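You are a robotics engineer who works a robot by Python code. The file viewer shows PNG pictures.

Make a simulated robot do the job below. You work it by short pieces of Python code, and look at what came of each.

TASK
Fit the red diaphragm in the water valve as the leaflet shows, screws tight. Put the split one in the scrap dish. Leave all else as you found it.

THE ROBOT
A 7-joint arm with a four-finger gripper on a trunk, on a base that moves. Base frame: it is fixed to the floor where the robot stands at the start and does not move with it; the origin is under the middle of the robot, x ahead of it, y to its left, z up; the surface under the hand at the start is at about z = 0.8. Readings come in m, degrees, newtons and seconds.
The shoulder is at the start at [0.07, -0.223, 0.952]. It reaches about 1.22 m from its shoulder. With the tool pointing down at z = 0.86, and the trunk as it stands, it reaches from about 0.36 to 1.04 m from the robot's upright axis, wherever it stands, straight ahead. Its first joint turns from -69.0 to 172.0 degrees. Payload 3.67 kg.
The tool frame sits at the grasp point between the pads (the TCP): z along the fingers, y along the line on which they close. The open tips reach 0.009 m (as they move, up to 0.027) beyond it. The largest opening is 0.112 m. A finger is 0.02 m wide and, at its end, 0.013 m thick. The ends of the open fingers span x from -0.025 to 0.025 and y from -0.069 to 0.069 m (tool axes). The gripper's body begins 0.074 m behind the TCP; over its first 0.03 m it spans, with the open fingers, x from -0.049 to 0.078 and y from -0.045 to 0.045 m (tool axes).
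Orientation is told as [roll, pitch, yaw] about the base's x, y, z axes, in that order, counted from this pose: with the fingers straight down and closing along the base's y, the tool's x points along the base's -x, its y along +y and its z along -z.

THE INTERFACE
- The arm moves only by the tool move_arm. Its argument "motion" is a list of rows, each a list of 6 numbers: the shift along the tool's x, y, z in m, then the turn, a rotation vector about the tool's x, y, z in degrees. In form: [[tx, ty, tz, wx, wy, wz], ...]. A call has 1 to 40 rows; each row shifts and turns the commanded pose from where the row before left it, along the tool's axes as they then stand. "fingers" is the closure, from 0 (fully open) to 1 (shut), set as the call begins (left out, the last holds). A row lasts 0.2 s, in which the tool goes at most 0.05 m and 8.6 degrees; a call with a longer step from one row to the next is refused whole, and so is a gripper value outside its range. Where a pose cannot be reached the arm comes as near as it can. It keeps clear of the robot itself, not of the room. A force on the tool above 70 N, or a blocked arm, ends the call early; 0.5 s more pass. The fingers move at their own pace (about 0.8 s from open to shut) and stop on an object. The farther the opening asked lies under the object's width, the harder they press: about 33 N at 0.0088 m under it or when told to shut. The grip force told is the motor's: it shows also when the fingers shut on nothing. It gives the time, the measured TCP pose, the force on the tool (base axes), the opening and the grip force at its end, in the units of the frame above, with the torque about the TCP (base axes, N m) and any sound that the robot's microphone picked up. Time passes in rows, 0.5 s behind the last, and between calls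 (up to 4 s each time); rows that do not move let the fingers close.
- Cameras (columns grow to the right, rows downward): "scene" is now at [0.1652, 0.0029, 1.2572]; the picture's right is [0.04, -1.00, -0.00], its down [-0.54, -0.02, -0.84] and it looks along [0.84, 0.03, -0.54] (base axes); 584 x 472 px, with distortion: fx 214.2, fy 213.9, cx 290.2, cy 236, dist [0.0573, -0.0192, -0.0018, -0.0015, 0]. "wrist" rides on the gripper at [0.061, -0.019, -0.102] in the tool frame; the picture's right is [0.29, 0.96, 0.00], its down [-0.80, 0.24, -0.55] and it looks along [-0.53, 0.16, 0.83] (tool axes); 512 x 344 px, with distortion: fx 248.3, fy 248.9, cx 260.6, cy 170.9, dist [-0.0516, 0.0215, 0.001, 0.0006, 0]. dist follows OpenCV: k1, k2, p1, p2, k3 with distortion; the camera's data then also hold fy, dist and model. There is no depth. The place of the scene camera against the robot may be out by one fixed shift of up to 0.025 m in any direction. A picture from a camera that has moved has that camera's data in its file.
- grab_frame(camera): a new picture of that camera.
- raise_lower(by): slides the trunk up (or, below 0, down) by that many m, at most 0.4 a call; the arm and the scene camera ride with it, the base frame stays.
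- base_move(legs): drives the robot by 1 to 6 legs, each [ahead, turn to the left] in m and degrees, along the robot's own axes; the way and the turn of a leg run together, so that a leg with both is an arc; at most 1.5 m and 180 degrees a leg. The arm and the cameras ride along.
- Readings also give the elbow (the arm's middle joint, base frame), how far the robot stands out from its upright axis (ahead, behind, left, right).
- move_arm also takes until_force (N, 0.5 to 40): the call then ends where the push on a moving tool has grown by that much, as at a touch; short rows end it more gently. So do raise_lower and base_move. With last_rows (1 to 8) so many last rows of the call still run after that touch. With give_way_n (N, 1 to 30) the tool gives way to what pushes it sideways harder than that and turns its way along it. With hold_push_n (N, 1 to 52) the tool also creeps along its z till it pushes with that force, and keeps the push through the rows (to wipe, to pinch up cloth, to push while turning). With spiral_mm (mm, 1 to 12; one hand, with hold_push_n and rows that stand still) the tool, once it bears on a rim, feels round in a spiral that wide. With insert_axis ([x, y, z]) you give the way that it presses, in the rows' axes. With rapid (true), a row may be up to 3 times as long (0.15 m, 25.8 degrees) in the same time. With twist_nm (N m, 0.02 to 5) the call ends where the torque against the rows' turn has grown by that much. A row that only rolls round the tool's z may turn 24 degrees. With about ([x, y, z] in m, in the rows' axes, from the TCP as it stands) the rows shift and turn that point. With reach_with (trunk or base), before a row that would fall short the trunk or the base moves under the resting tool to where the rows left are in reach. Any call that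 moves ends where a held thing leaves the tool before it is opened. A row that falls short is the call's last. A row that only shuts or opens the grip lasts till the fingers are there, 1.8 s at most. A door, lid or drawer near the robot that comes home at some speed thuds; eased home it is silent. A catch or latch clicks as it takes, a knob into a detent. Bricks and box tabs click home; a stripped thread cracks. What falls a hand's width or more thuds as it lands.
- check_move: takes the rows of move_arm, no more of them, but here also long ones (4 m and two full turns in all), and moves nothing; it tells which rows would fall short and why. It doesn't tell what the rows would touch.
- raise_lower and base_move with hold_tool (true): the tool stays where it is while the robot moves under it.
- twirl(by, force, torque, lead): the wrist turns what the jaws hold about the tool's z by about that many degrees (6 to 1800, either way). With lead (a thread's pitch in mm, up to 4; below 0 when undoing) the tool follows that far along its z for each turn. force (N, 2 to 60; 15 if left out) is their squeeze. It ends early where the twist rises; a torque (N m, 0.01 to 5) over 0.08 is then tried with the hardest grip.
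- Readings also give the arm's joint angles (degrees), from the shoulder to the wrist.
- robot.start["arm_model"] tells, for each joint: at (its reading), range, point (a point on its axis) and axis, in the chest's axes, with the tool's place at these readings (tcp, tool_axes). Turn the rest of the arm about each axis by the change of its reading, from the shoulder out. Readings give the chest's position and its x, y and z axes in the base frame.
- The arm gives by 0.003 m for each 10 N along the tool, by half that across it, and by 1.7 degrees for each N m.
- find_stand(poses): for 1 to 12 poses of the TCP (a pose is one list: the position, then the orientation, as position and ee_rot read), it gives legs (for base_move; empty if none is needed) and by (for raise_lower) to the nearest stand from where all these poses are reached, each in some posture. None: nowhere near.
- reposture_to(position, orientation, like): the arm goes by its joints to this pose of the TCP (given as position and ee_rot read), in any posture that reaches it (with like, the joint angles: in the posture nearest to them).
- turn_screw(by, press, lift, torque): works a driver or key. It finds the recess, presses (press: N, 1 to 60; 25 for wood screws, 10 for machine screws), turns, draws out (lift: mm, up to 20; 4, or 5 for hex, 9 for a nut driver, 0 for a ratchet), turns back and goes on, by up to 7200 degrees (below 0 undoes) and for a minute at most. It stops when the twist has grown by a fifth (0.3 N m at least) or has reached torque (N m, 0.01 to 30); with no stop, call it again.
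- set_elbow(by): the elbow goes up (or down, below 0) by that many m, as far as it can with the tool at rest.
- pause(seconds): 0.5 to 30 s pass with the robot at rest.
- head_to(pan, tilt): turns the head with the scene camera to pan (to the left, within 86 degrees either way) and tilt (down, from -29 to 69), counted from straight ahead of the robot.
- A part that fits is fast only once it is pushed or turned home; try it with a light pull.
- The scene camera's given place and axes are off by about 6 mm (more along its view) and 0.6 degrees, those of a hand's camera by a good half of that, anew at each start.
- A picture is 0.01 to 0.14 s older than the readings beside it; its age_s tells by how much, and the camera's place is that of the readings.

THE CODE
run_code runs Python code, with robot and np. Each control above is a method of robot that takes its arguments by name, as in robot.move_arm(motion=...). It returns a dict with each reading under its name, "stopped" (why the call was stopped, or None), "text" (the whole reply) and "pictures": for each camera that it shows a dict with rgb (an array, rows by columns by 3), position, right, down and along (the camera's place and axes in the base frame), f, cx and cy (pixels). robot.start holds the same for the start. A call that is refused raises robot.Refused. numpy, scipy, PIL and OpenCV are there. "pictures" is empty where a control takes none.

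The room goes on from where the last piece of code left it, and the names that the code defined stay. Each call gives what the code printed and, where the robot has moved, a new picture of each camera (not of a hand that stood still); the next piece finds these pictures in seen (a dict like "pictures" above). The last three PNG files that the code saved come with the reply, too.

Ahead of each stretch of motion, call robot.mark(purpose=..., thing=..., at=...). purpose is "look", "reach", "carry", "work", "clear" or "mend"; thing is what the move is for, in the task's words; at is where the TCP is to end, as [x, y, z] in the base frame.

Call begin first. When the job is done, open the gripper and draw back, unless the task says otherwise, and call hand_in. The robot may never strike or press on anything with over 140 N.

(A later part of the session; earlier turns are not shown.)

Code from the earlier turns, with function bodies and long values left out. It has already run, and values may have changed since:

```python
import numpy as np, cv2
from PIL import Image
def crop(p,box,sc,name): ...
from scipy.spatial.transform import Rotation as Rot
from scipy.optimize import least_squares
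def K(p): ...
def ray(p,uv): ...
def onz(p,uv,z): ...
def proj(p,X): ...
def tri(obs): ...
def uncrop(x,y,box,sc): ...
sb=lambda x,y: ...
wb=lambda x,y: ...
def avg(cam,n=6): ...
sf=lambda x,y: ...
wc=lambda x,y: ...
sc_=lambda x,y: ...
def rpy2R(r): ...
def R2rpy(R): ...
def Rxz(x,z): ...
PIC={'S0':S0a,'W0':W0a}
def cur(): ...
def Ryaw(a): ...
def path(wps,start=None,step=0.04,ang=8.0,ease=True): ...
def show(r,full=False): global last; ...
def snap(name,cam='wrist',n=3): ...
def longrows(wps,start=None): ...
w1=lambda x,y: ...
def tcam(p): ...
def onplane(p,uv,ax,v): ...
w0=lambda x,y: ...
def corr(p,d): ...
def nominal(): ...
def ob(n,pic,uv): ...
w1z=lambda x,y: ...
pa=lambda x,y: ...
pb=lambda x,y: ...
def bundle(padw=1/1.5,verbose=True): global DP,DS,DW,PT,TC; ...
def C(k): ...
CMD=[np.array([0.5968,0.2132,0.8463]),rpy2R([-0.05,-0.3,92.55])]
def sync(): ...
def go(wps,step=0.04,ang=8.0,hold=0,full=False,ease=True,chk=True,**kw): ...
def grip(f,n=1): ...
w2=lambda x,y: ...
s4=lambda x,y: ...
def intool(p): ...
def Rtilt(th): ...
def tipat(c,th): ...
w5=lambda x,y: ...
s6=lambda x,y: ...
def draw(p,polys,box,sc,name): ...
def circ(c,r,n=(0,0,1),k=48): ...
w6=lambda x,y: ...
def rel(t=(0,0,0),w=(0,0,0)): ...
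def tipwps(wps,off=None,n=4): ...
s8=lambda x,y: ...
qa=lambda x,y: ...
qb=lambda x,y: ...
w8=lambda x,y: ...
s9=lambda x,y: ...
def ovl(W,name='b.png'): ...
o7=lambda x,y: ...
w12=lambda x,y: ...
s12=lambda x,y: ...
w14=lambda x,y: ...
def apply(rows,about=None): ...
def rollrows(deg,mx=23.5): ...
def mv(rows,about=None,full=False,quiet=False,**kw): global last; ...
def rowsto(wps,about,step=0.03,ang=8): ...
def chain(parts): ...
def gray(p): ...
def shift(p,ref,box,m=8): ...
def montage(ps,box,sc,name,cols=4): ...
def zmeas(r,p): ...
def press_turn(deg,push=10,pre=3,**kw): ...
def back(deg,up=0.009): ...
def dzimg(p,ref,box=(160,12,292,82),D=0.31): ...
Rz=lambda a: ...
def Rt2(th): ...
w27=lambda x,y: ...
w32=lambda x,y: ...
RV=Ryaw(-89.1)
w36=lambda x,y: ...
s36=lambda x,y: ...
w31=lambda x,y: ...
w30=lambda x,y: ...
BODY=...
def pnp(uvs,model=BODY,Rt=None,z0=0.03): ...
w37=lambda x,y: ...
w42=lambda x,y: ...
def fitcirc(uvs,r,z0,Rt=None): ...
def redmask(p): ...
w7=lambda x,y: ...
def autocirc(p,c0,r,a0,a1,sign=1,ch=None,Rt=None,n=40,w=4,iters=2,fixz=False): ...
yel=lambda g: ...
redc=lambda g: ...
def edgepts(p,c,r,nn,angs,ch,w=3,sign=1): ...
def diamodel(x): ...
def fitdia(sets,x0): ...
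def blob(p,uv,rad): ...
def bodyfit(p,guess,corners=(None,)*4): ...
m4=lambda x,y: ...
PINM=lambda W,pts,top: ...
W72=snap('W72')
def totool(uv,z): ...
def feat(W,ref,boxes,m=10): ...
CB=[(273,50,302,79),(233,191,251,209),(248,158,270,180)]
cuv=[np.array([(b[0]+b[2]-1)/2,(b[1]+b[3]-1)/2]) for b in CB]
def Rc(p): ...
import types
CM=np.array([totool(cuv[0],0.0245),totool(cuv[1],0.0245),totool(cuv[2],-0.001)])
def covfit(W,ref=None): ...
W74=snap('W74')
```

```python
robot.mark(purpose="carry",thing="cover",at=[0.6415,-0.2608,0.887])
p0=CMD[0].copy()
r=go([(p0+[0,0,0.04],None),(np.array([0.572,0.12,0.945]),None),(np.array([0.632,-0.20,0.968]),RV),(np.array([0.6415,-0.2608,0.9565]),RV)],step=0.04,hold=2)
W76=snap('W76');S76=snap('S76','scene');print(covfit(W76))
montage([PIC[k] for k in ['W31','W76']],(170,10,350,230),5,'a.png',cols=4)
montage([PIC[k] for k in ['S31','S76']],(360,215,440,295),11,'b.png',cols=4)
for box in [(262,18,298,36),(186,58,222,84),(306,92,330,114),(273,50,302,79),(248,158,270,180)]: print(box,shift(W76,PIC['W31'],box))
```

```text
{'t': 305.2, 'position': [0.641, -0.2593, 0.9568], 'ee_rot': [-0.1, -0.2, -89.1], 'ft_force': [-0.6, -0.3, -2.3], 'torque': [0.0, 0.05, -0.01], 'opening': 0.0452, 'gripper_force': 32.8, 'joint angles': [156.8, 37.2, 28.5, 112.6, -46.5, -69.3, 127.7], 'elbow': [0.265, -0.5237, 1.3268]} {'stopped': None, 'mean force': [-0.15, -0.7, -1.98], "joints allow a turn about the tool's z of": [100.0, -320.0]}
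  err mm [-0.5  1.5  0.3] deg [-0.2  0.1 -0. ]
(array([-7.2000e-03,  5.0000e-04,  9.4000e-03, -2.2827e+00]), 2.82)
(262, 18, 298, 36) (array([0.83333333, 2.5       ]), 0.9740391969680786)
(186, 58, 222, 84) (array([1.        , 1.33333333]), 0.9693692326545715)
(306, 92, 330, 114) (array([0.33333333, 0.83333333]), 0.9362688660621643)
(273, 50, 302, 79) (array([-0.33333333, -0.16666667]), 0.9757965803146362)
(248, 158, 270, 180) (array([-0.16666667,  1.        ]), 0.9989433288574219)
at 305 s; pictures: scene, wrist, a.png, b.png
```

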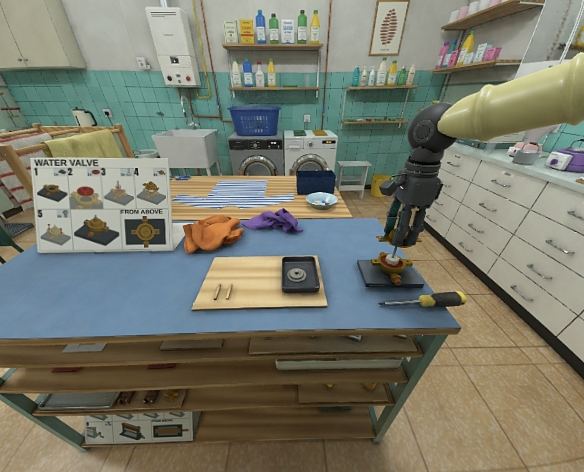

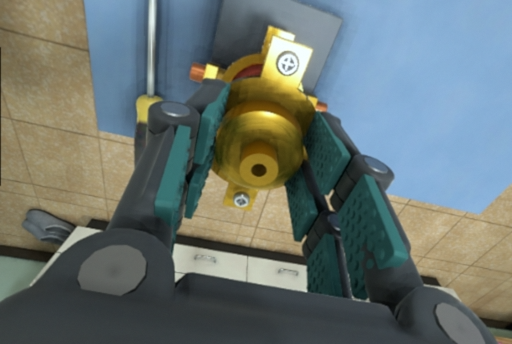

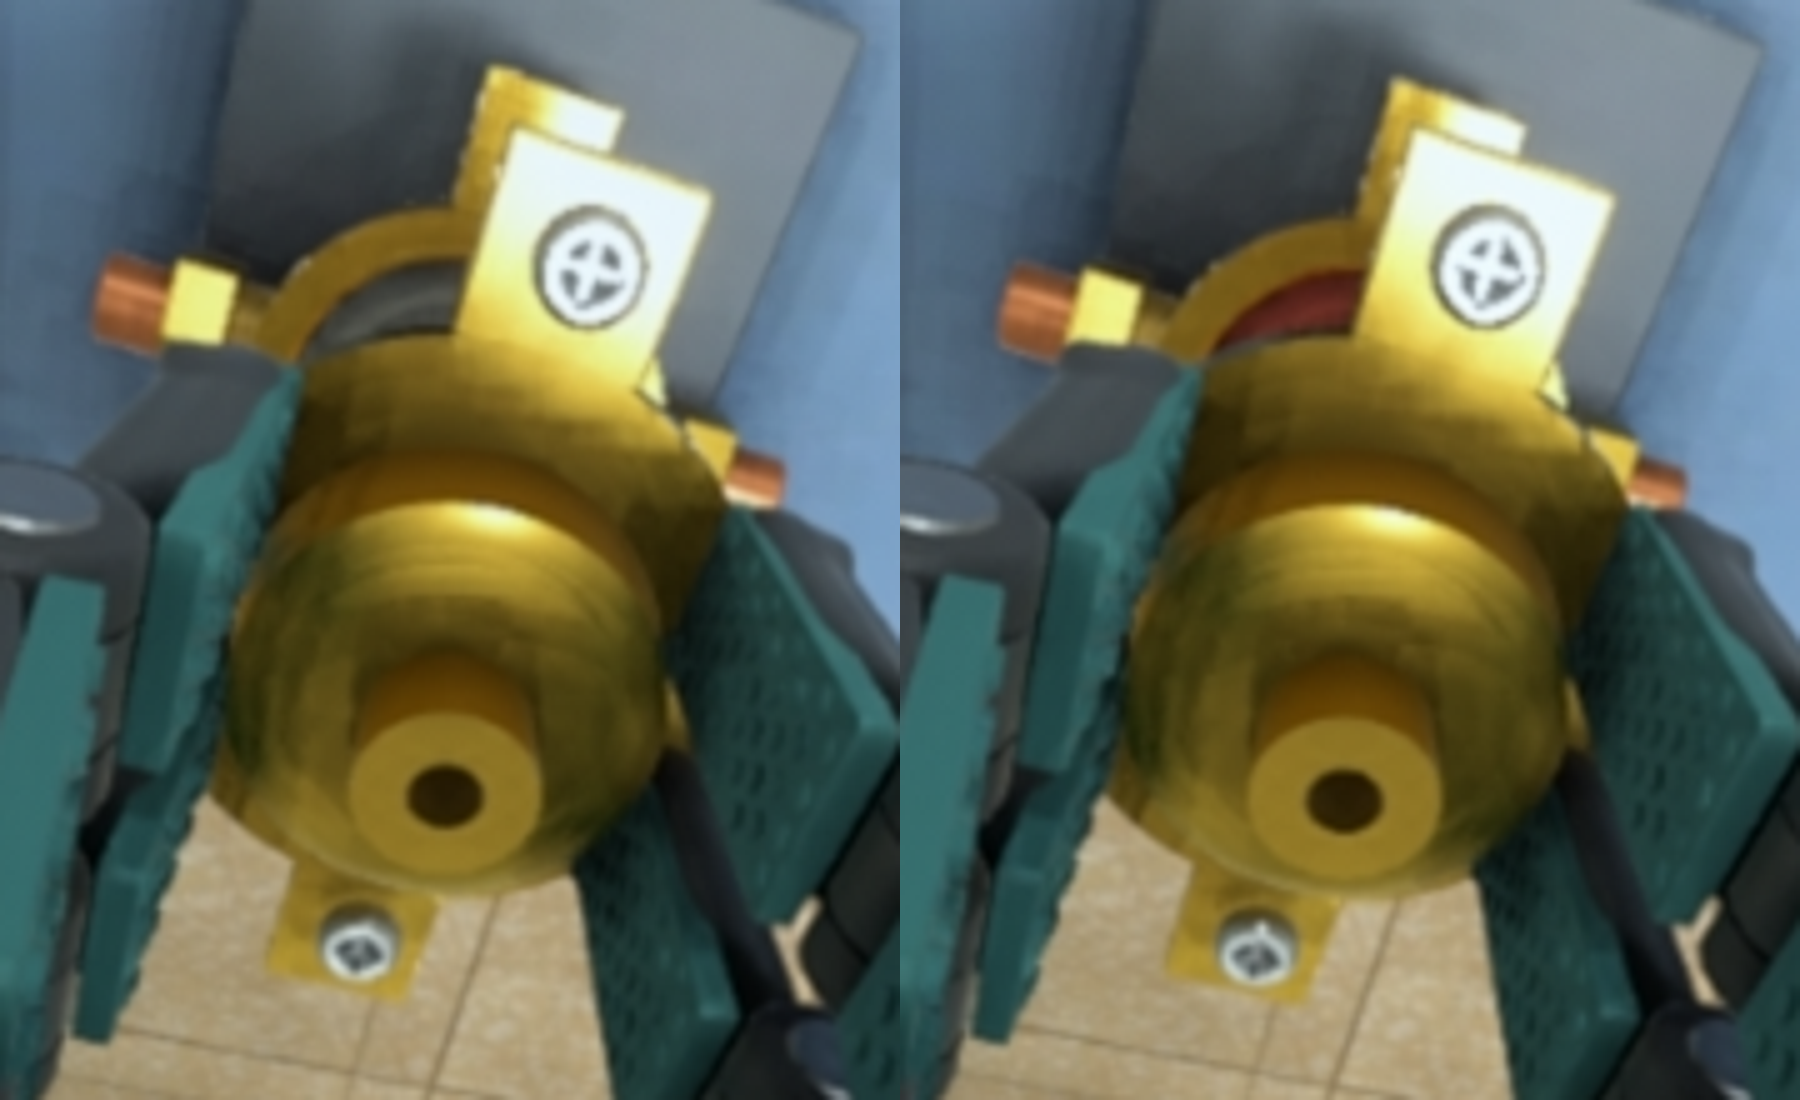

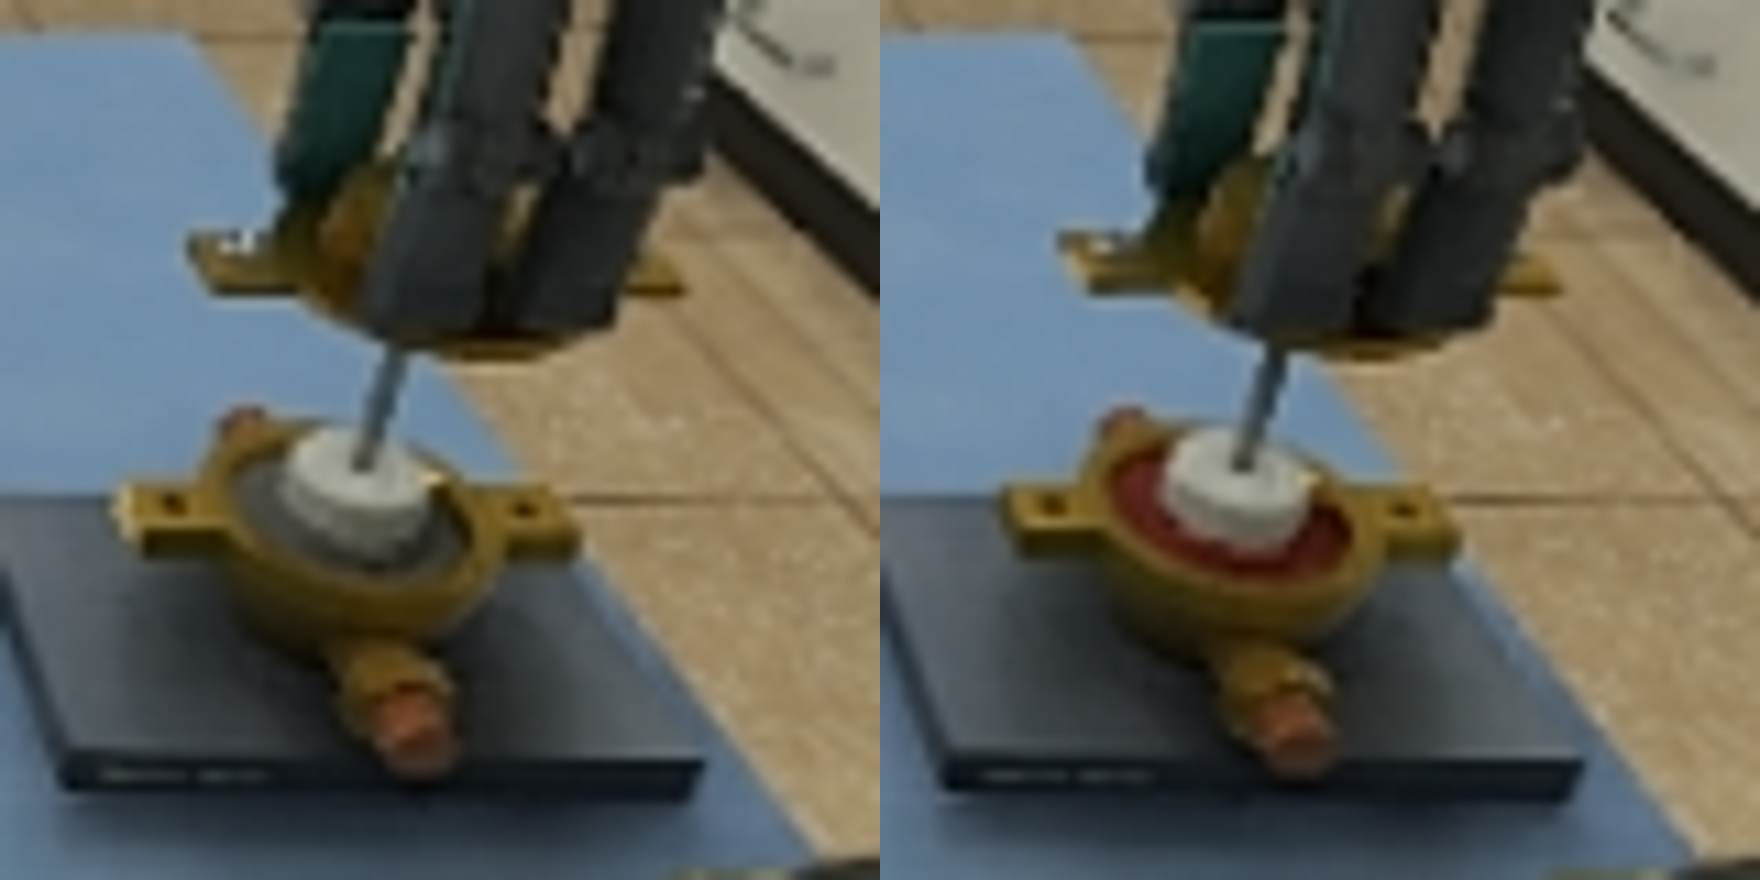

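```python
def levelR(Rt,yaw):
    n=Rt.T@np.array([0,0,-1.]);return Rot.align_vectors([n],[[0,0,1]])[0].as_matrix()@Rz(yaw)
REFS={k:(PIC[k],bodyfit(PIC[k],g)[0]) for k,g in [('W72',[0,0,0.09]),('W71',[-0.001,0,0.031]),('W36',[0,0,0.09])]}
def patch(W,x,c,h,n=41):
    g=np.linspace(-1,1,n);X,Y=np.meshgrid(g*h[0],g*h[1]);P=np.c_[X.ravel()+c[0],Y.ravel()+c[1],np.full(n*n,c[2])]
    uv=proj(TC,x[:3]+P@levelR(W['Rt'],x[3]).T).astype(np.float32)
    return cv2.remap(W['rgb'].astype(np.float32),uv[:,0].reshape(n,n),uv[:,1].reshape(n,n),cv2.INTER_CUBIC)
ims=[]
for z in [0,0.012,0.024,0.045]:
    ims.append(np.vstack([np.clip(patch(*REFS[k],(0,0,z),(0.1,0.1),450),0,255) for k in ['W72','W71']]))
Image.fromarray(np.hstack(ims).astype(np.uint8)).save('a.png')
print(REFS['W71'][1])
```

```text
[-1.200e-03  2.000e-04  3.100e-02  2.426e-01]
at 305 s; pictures: a.png
```

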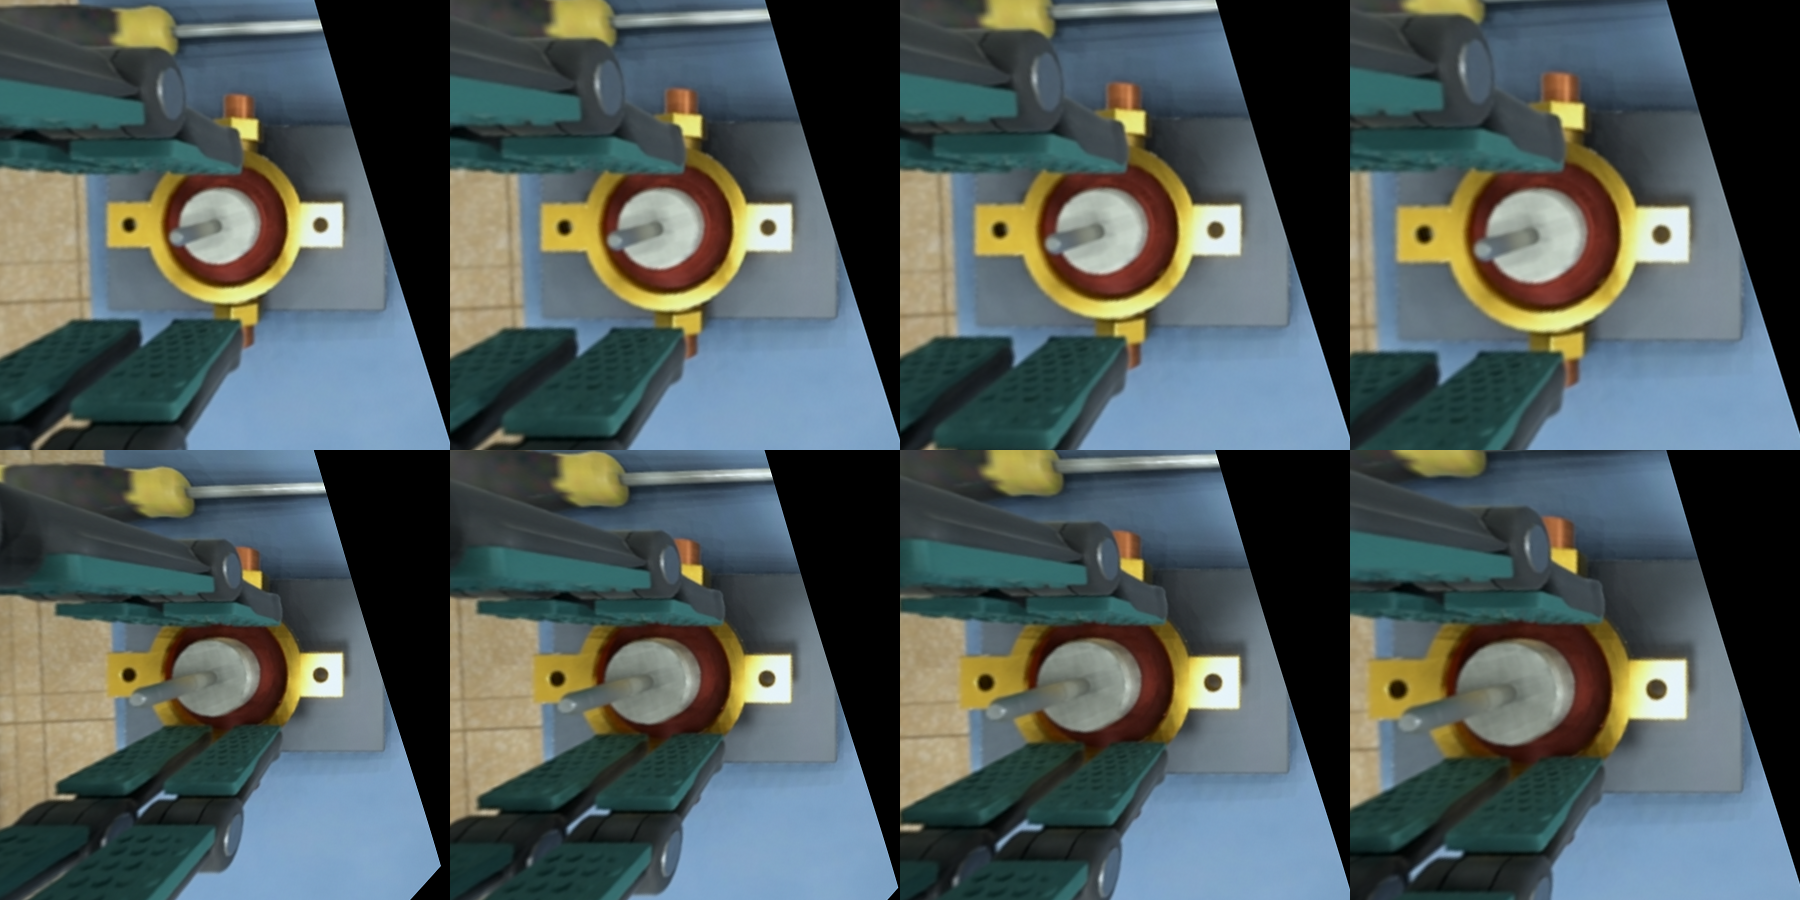

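```python
def pmatch(W,x,ref,c,h,m=0.004,res=0.0001):
    def P(Wq,xq,hh):
        nx,ny=int(round(2*hh[0]/res))+1,int(round(2*hh[1]/res))+1
        X,Y=np.meshgrid(np.linspace(-hh[0],hh[0],nx),np.linspace(-hh[1],hh[1],ny));Q=np.c_[X.ravel()+c[0],Y.ravel()+c[1],np.full(nx*ny,c[2])]
        uv=proj(TC,xq[:3]+Q@levelR(Wq['Rt'],xq[3]).T).astype(np.float32)
        return cv2.remap(Wq['rgb'].astype(np.float32),uv[:,0].reshape(ny,nx),uv[:,1].reshape(ny,nx),cv2.INTER_CUBIC)
    a=P(*ref,h);b=P(W,x,(h[0]+m,h[1]+m));R=cv2.matchTemplate(b,a,cv2.TM_CCOEFF_NORMED);_,v,_,l=cv2.minMaxLoc(R)
    return (np.array(l)*res-m).round(4),round(v,2)
def under(W,z=None,name='a.png'):
    z=W['tcp'][2]-0.854 if z is None else z
    x=np.array([0,0,z,0.25]);out={}
    for nm,c,h in [('ear-',(0.0527,-0.0102,0),(0.0035,0.004)),('ear+',(0.0527,0.0102,0),(0.003,0.004)),('plate',(0.074,0.05,0.045),(0.006,0.006)),('nut',(0.003,-0.052,0.016),(0.011,0.012))]:
        out[nm]=pmatch(W,x,REFS['W72'],c,h)
    print('z',round(z,4),out)
    im=np.hstack([np.clip(patch(*q,(0.02,0,0),(0.07,0.07),840),0,255) for q in [REFS['W72'],(W,x)]]).astype(np.uint8).copy()
    for o in (0,840):
        for q in BODY[:2]: cv2.drawMarker(im,(int(o+(q[0]-0.02+0.07)/0.14*839),int((q[1]+0.07)/0.14*839)),(255,0,0),cv2.MARKER_CROSS,14,1)
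    Image.fromarray(im).save(name);return out
for k in ['W71','W30','W31','W76']: print(k,end=' ');under(PIC[k])
# cover's own ear tip in the tool frame
for k in ['W29','W31','W76']:
    print(k,[pmatch(PIC[k],np.array([0,0,0.028 if k!='W76' else 0.0272,0.25]),REFS['W71'],c,(0.003,0.004)) for c in [(0.0527,-0.0102,0),(0.0527,0.0102,0)]])
```

```text
W71 z 0.0309 {'ear-': (array([-0.0011,  0.0002]), 1.0), 'ear+': (array([-0.0011,  0.    ]), 0.99), 'plate': (array([-0.001 ,  0.0009]), 0.96), 'nut': (array([-0.0004, -0.0007]), 0.76)}
W30 z 0.0453 {'ear-': (array([-0.0001,  0.0006]), 0.86), 'ear+': (array([-0.0023,  0.0036]), 0.97), 'plate': (array([0.0003, 0.0006]), 0.97), 'nut': (array([ 0.0005, -0.0011]), 0.82)}
W31 z 0.1025 {'ear-': (array([ 0.0001, -0.001 ]), 0.82), 'ear+': (array([-0.0001, -0.0007]), 1.0), 'plate': (array([ 0.0003, -0.0008]), 0.98), 'nut': (array([-0.0005, -0.0007]), 0.92)}
W76 z 0.1028 {'ear-': (array([-0.0013,  0.    ]), 0.83), 'ear+': (array([-0.0015,  0.0004]), 1.0), 'plate': (array([-0.0013,  0.0002]), 0.98), 'nut': (array([-0.0017,  0.0001]), 0.94)}
W29 [(array([-0.0012, -0.0002]), 0.99), (array([-0.0015, -0.0002]), 1.0)]
W31 [(array([0.0024, 0.0019]), 0.74), (array([-0.0013, -0.0002]), 1.0)]
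W76 [(array([ 0.0016, -0.0029]), 0.76), (array([-0.0013, -0.0002]), 1.0)]
at 305 s; pictures: a.png
```

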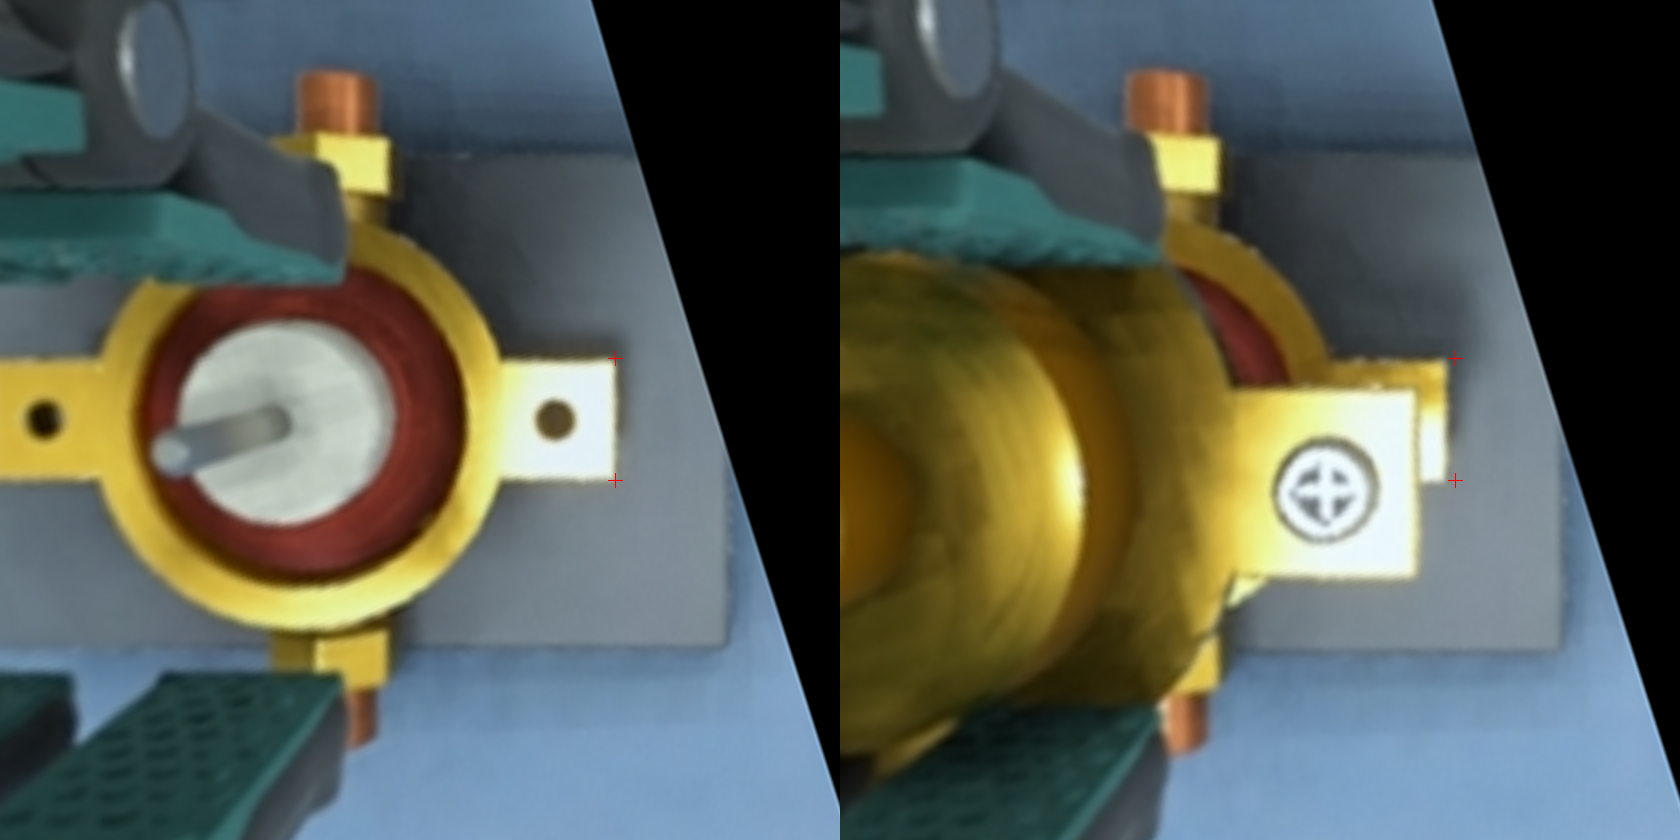

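```python
r=go([(np.array([0.6413,-0.2600,0.9265]),RV)],step=0.01,hold=2)
W77=snap('W77');under(W77)
```

```text
{'t': 306.6, 'position': [0.6419, -0.2588, 0.9272], 'ee_rot': [-0.1, -0.2, -89.1], 'ft_force': [-0.8, -0.2, -1.7], 'torque': [0.01, 0.0, 0.01], 'opening': 0.0452, 'gripper_force': 33.0, 'joint angles': [155.1, 37.2, 27.6, 114.0, -48.2, -66.4, 128.7], 'elbow': [0.2752, -0.5245, 1.3167]} {'stopped': None, 'mean force': [-0.23, -0.14, -1.41], "joints allow a turn about the tool's z of": [100.0, -320.0]}
  err mm [0.6 1.2 0.7] deg [-0.2  0.1 -0. ]
z 0.0732 {'ear-': (array([-0.004 ,  0.0031]), 0.8), 'ear+': (array([-0.0011, -0.0008]), 0.96), 'plate': (array([-0.0011, -0.0006]), 0.99), 'nut': (array([-0.0013, -0.0018]), 0.84)}
at 307 s; pictures: scene, wrist, a.png
```

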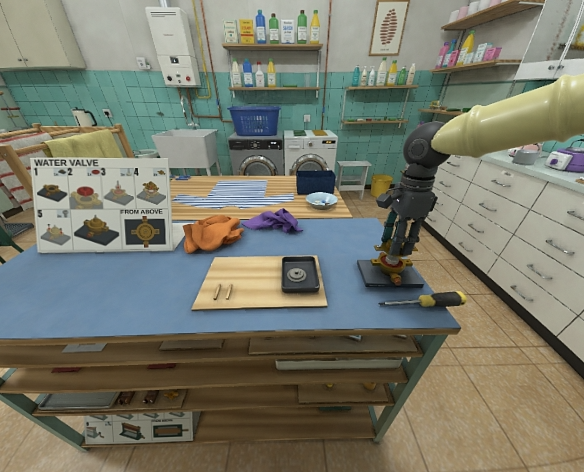

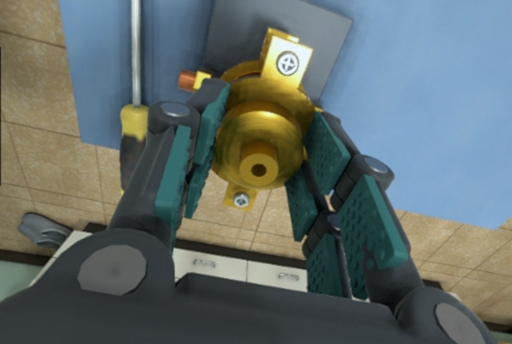

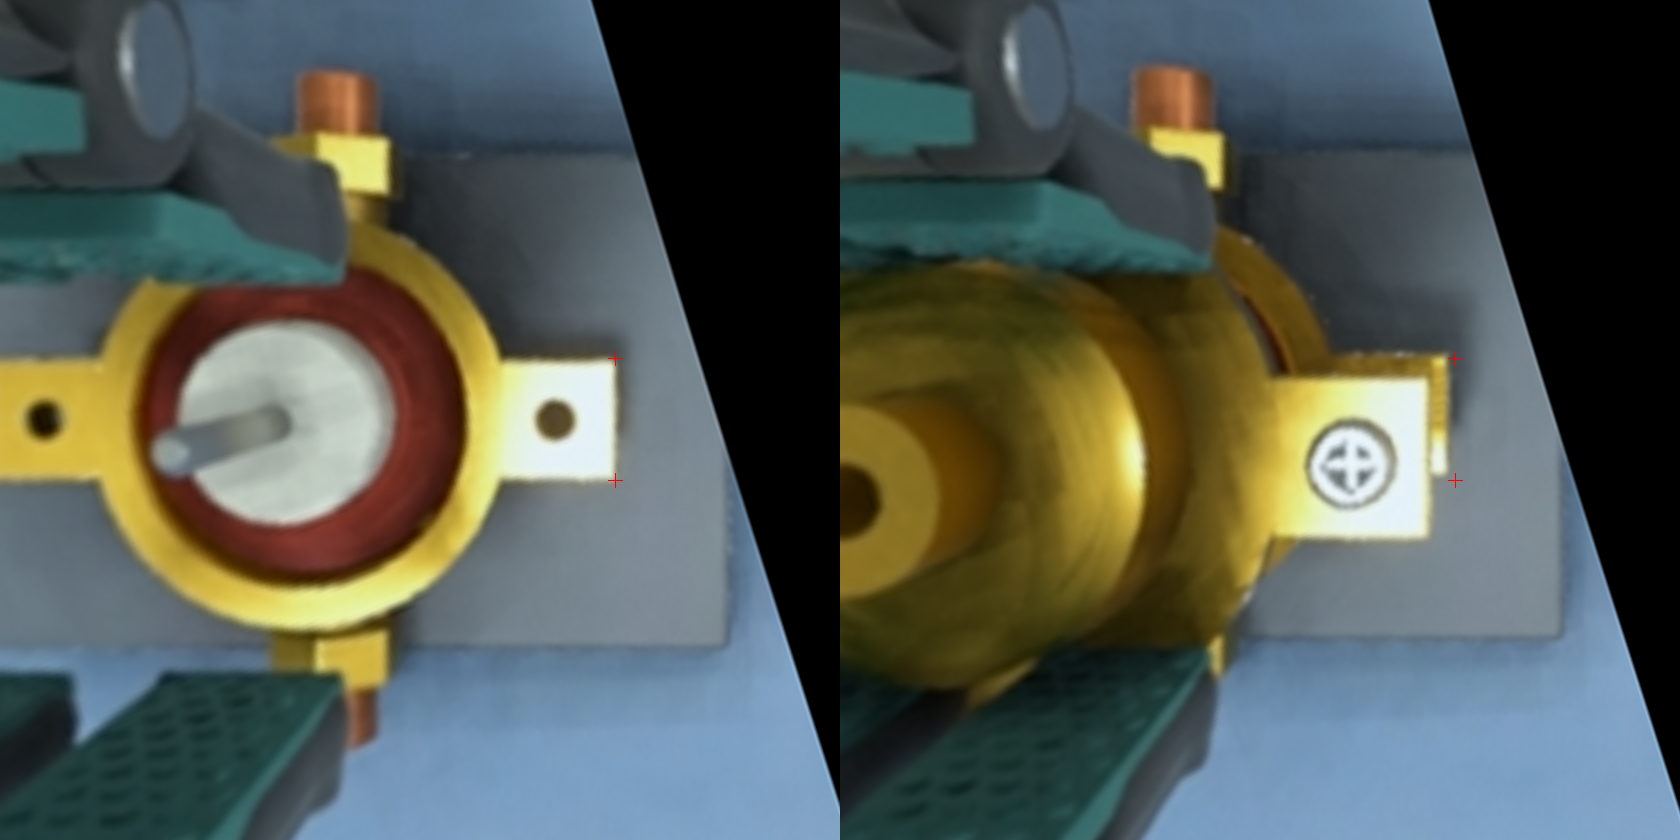

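```python
r=go([(np.array([0.6408,-0.2601,0.9235]),RV),(np.array([0.6408,-0.2601,0.898]),RV)],step=0.004,hold=2,until_force=3.5)
W78=snap('W78');under(W78)
montage([PIC[k] for k in ['W30','W78']],(170,10,350,230),5,'b.png',cols=4)
```

```text
{'t': 309.0, 'position': [0.6414, -0.2599, 0.898], 'ee_rot': [-0.1, -0.2, -89.1], 'ft_force': [0.0, -0.2, -1.5], 'torque': [0.01, -0.01, 0.01], 'opening': 0.0452, 'gripper_force': 32.6, 'joint angles': [153.6, 37.1, 26.6, 115.4, -49.9, -63.6, 129.7], 'elbow': [0.2883, -0.5248, 1.3147]} {'stopped': None, 'mean force': [-0.32, -0.09, -2.12], "joints allow a turn about the tool's z of": [110.0, -320.0]}
  err mm [0.6 0.2 0. ] deg [-0.2  0.1 -0. ]
z 0.044 {'ear-': (array([-0.0016,  0.0008]), 0.94), 'ear+': (array([-0.0023,  0.0034]), 0.99), 'plate': (array([-0.0011,  0.0007]), 0.98), 'nut': (array([-0.0008, -0.0016]), 0.76)}
at 309 s; pictures: scene, wrist, a.png, b.png
```

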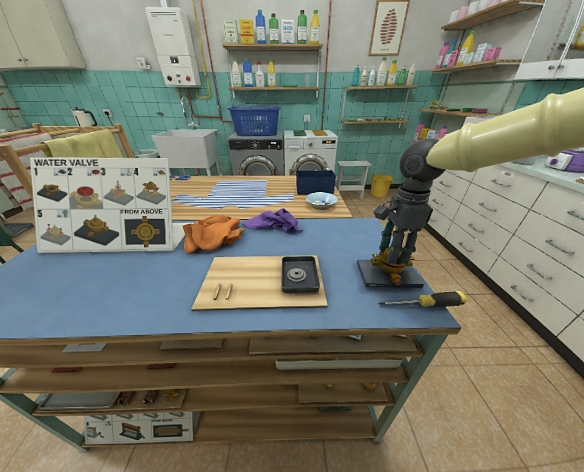

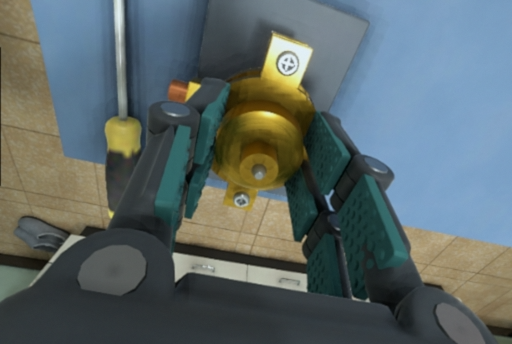

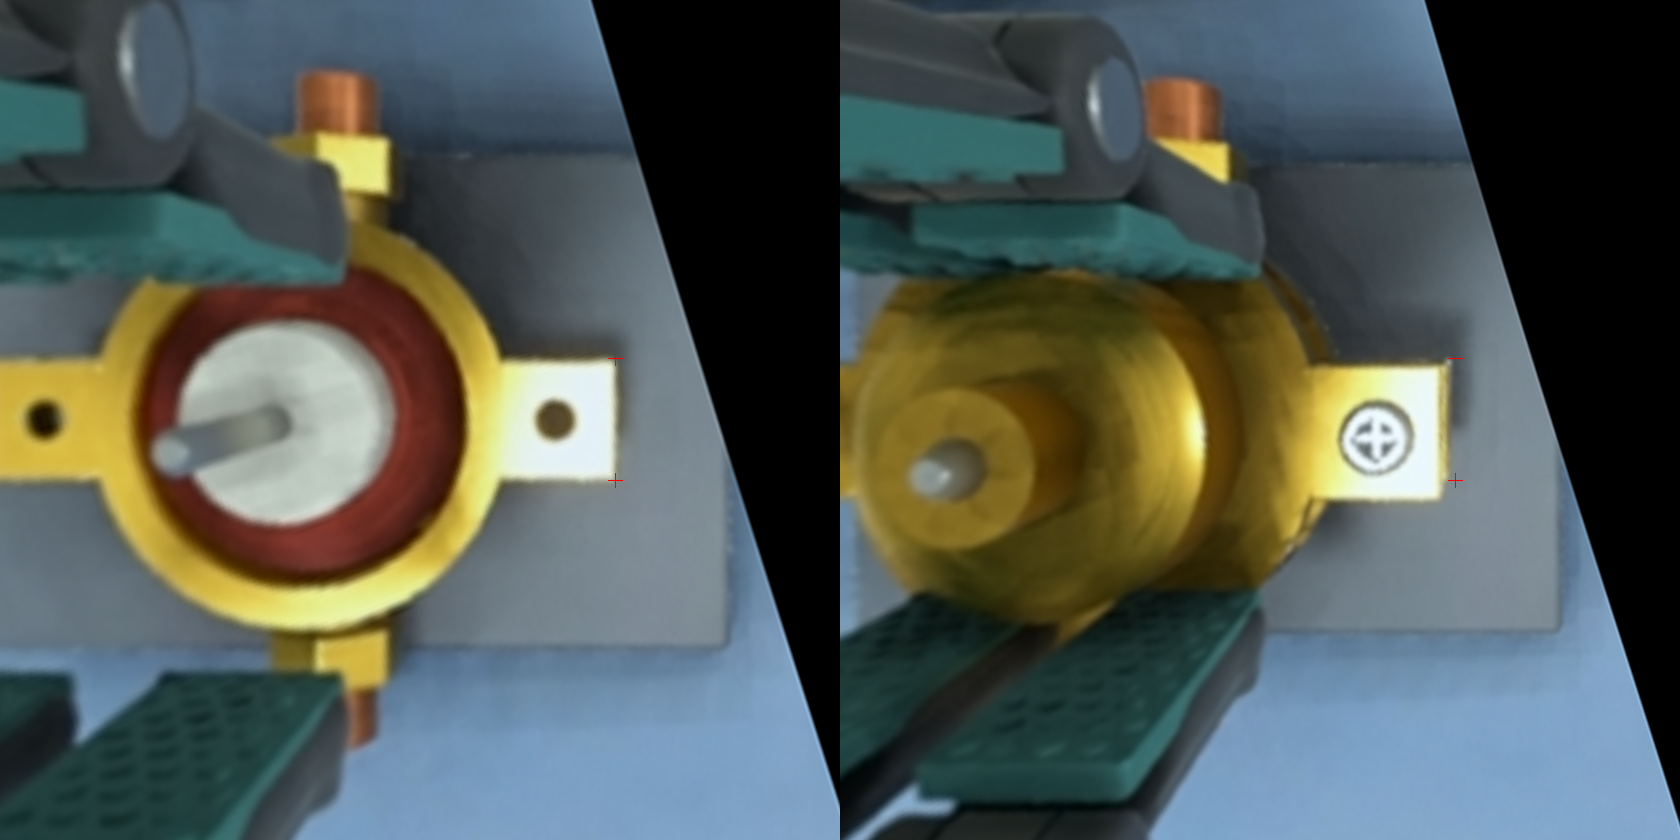

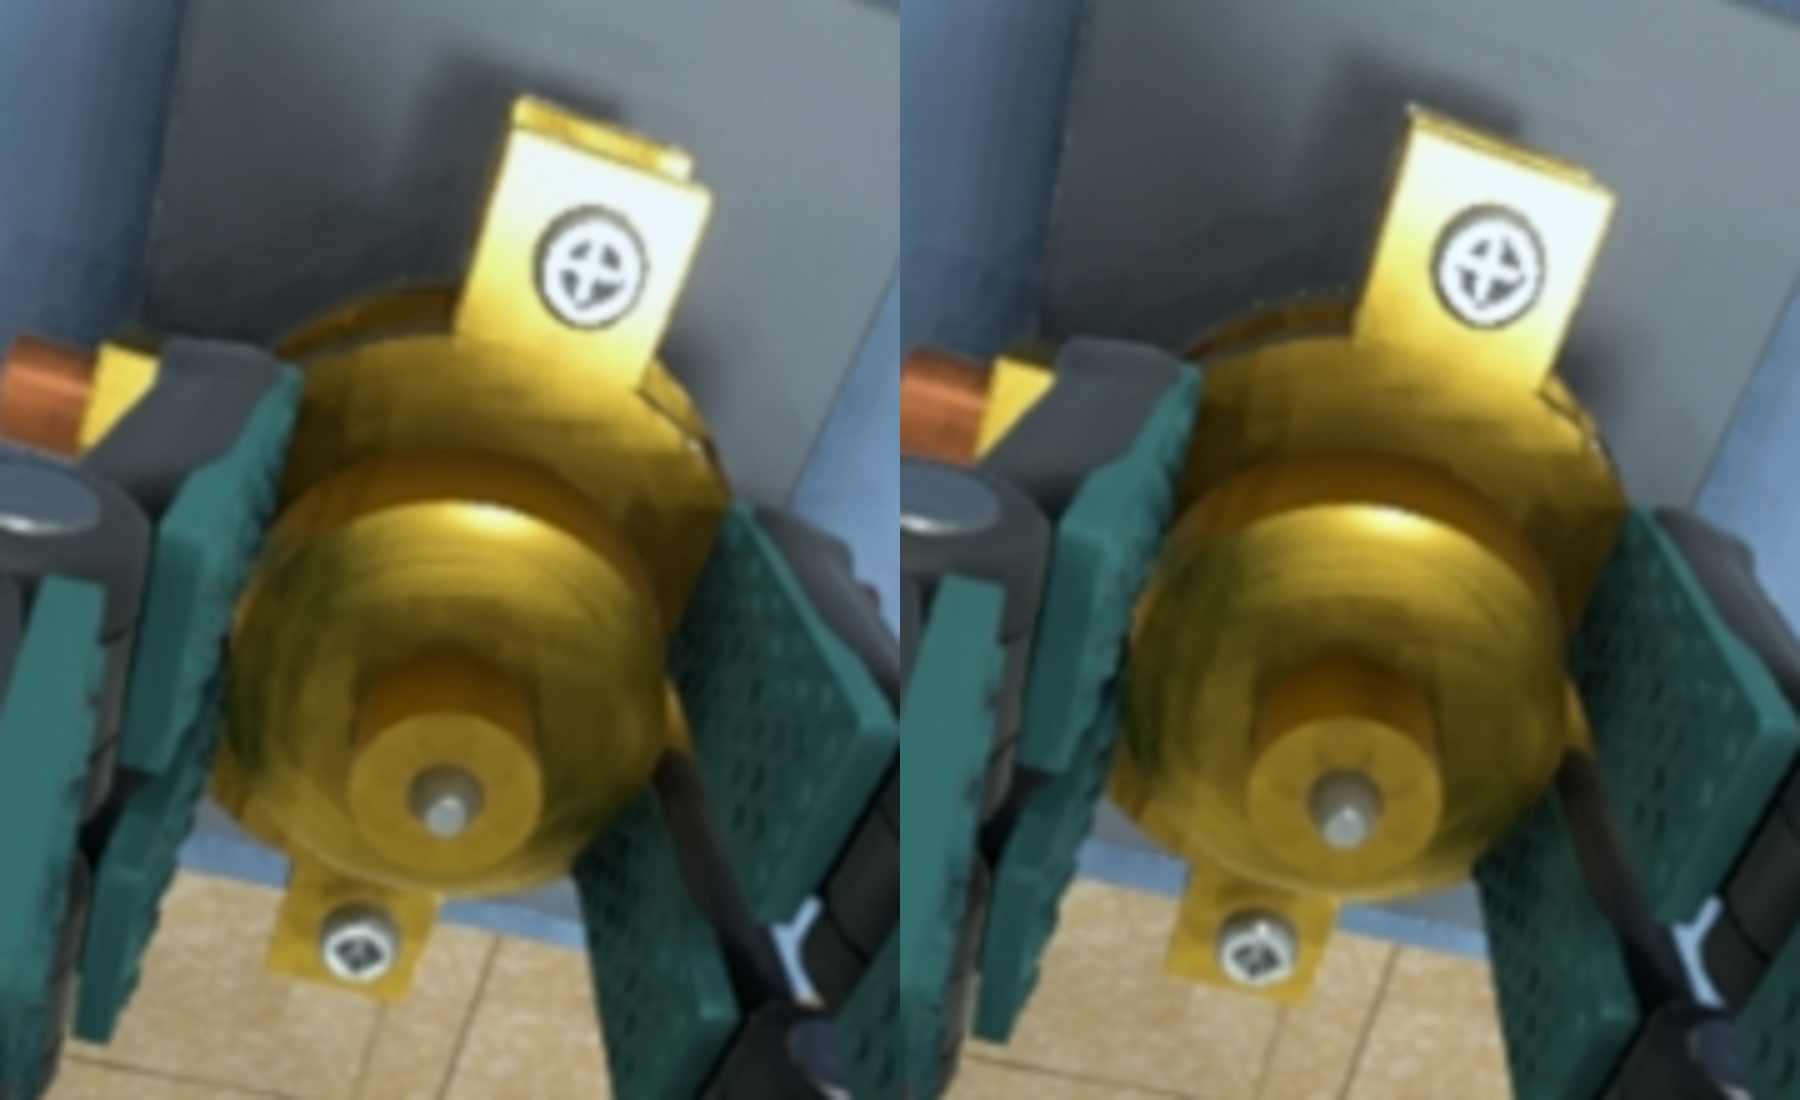

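```python
r=go([(np.array([0.6408,-0.2601,0.8875]),RV)],step=0.003,hold=2,until_force=4.0)
W79=snap('W79');under(W79);print('ref',end=' ');under(PIC['W29'],name='c.png')
montage([PIC[k] for k in ['W29','W79']],(170,10,350,230),5,'b.png',cols=4)
```

```text
{'t': 310.6, 'position': [0.6397, -0.2602, 0.8885], 'ee_rot': [-0.1, -0.2, -89.1], 'ft_force': [0.4, 0.5, -1.5], 'torque': [0.02, -0.02, -0.01], 'opening': 0.0452, 'gripper_force': 33.1, 'joint angles': [153.1, 36.9, 26.0, 115.8, -50.3, -62.5, 129.8], 'elbow': [0.2916, -0.5206, 1.3121]} {'stopped': None, 'mean force': [0.45, 0.33, -1.87], "joints allow a turn about the tool's z of": [110.0, -320.0]}
  err mm [-1.1 -0.1  1. ] deg [-0.2  0.1 -0. ]
z 0.0345 {'ear-': (array([-0.0007,  0.0004]), 0.96), 'ear+': (array([-0.0016,  0.0012]), 0.97), 'plate': (array([-0.0005,  0.0009]), 0.97), 'nut': (array([-0.0001, -0.0016]), 0.71)}
ref z 0.0333 {'ear-': (array([-0.0015,  0.0002]), 0.99), 'ear+': (array([-0.0018,  0.0008]), 0.99), 'plate': (array([-0.001 ,  0.0013]), 0.96), 'nut': (array([-0.0007, -0.0019]), 0.66)}
at 311 s; pictures: scene, wrist, a.png, c.png, b.png
```

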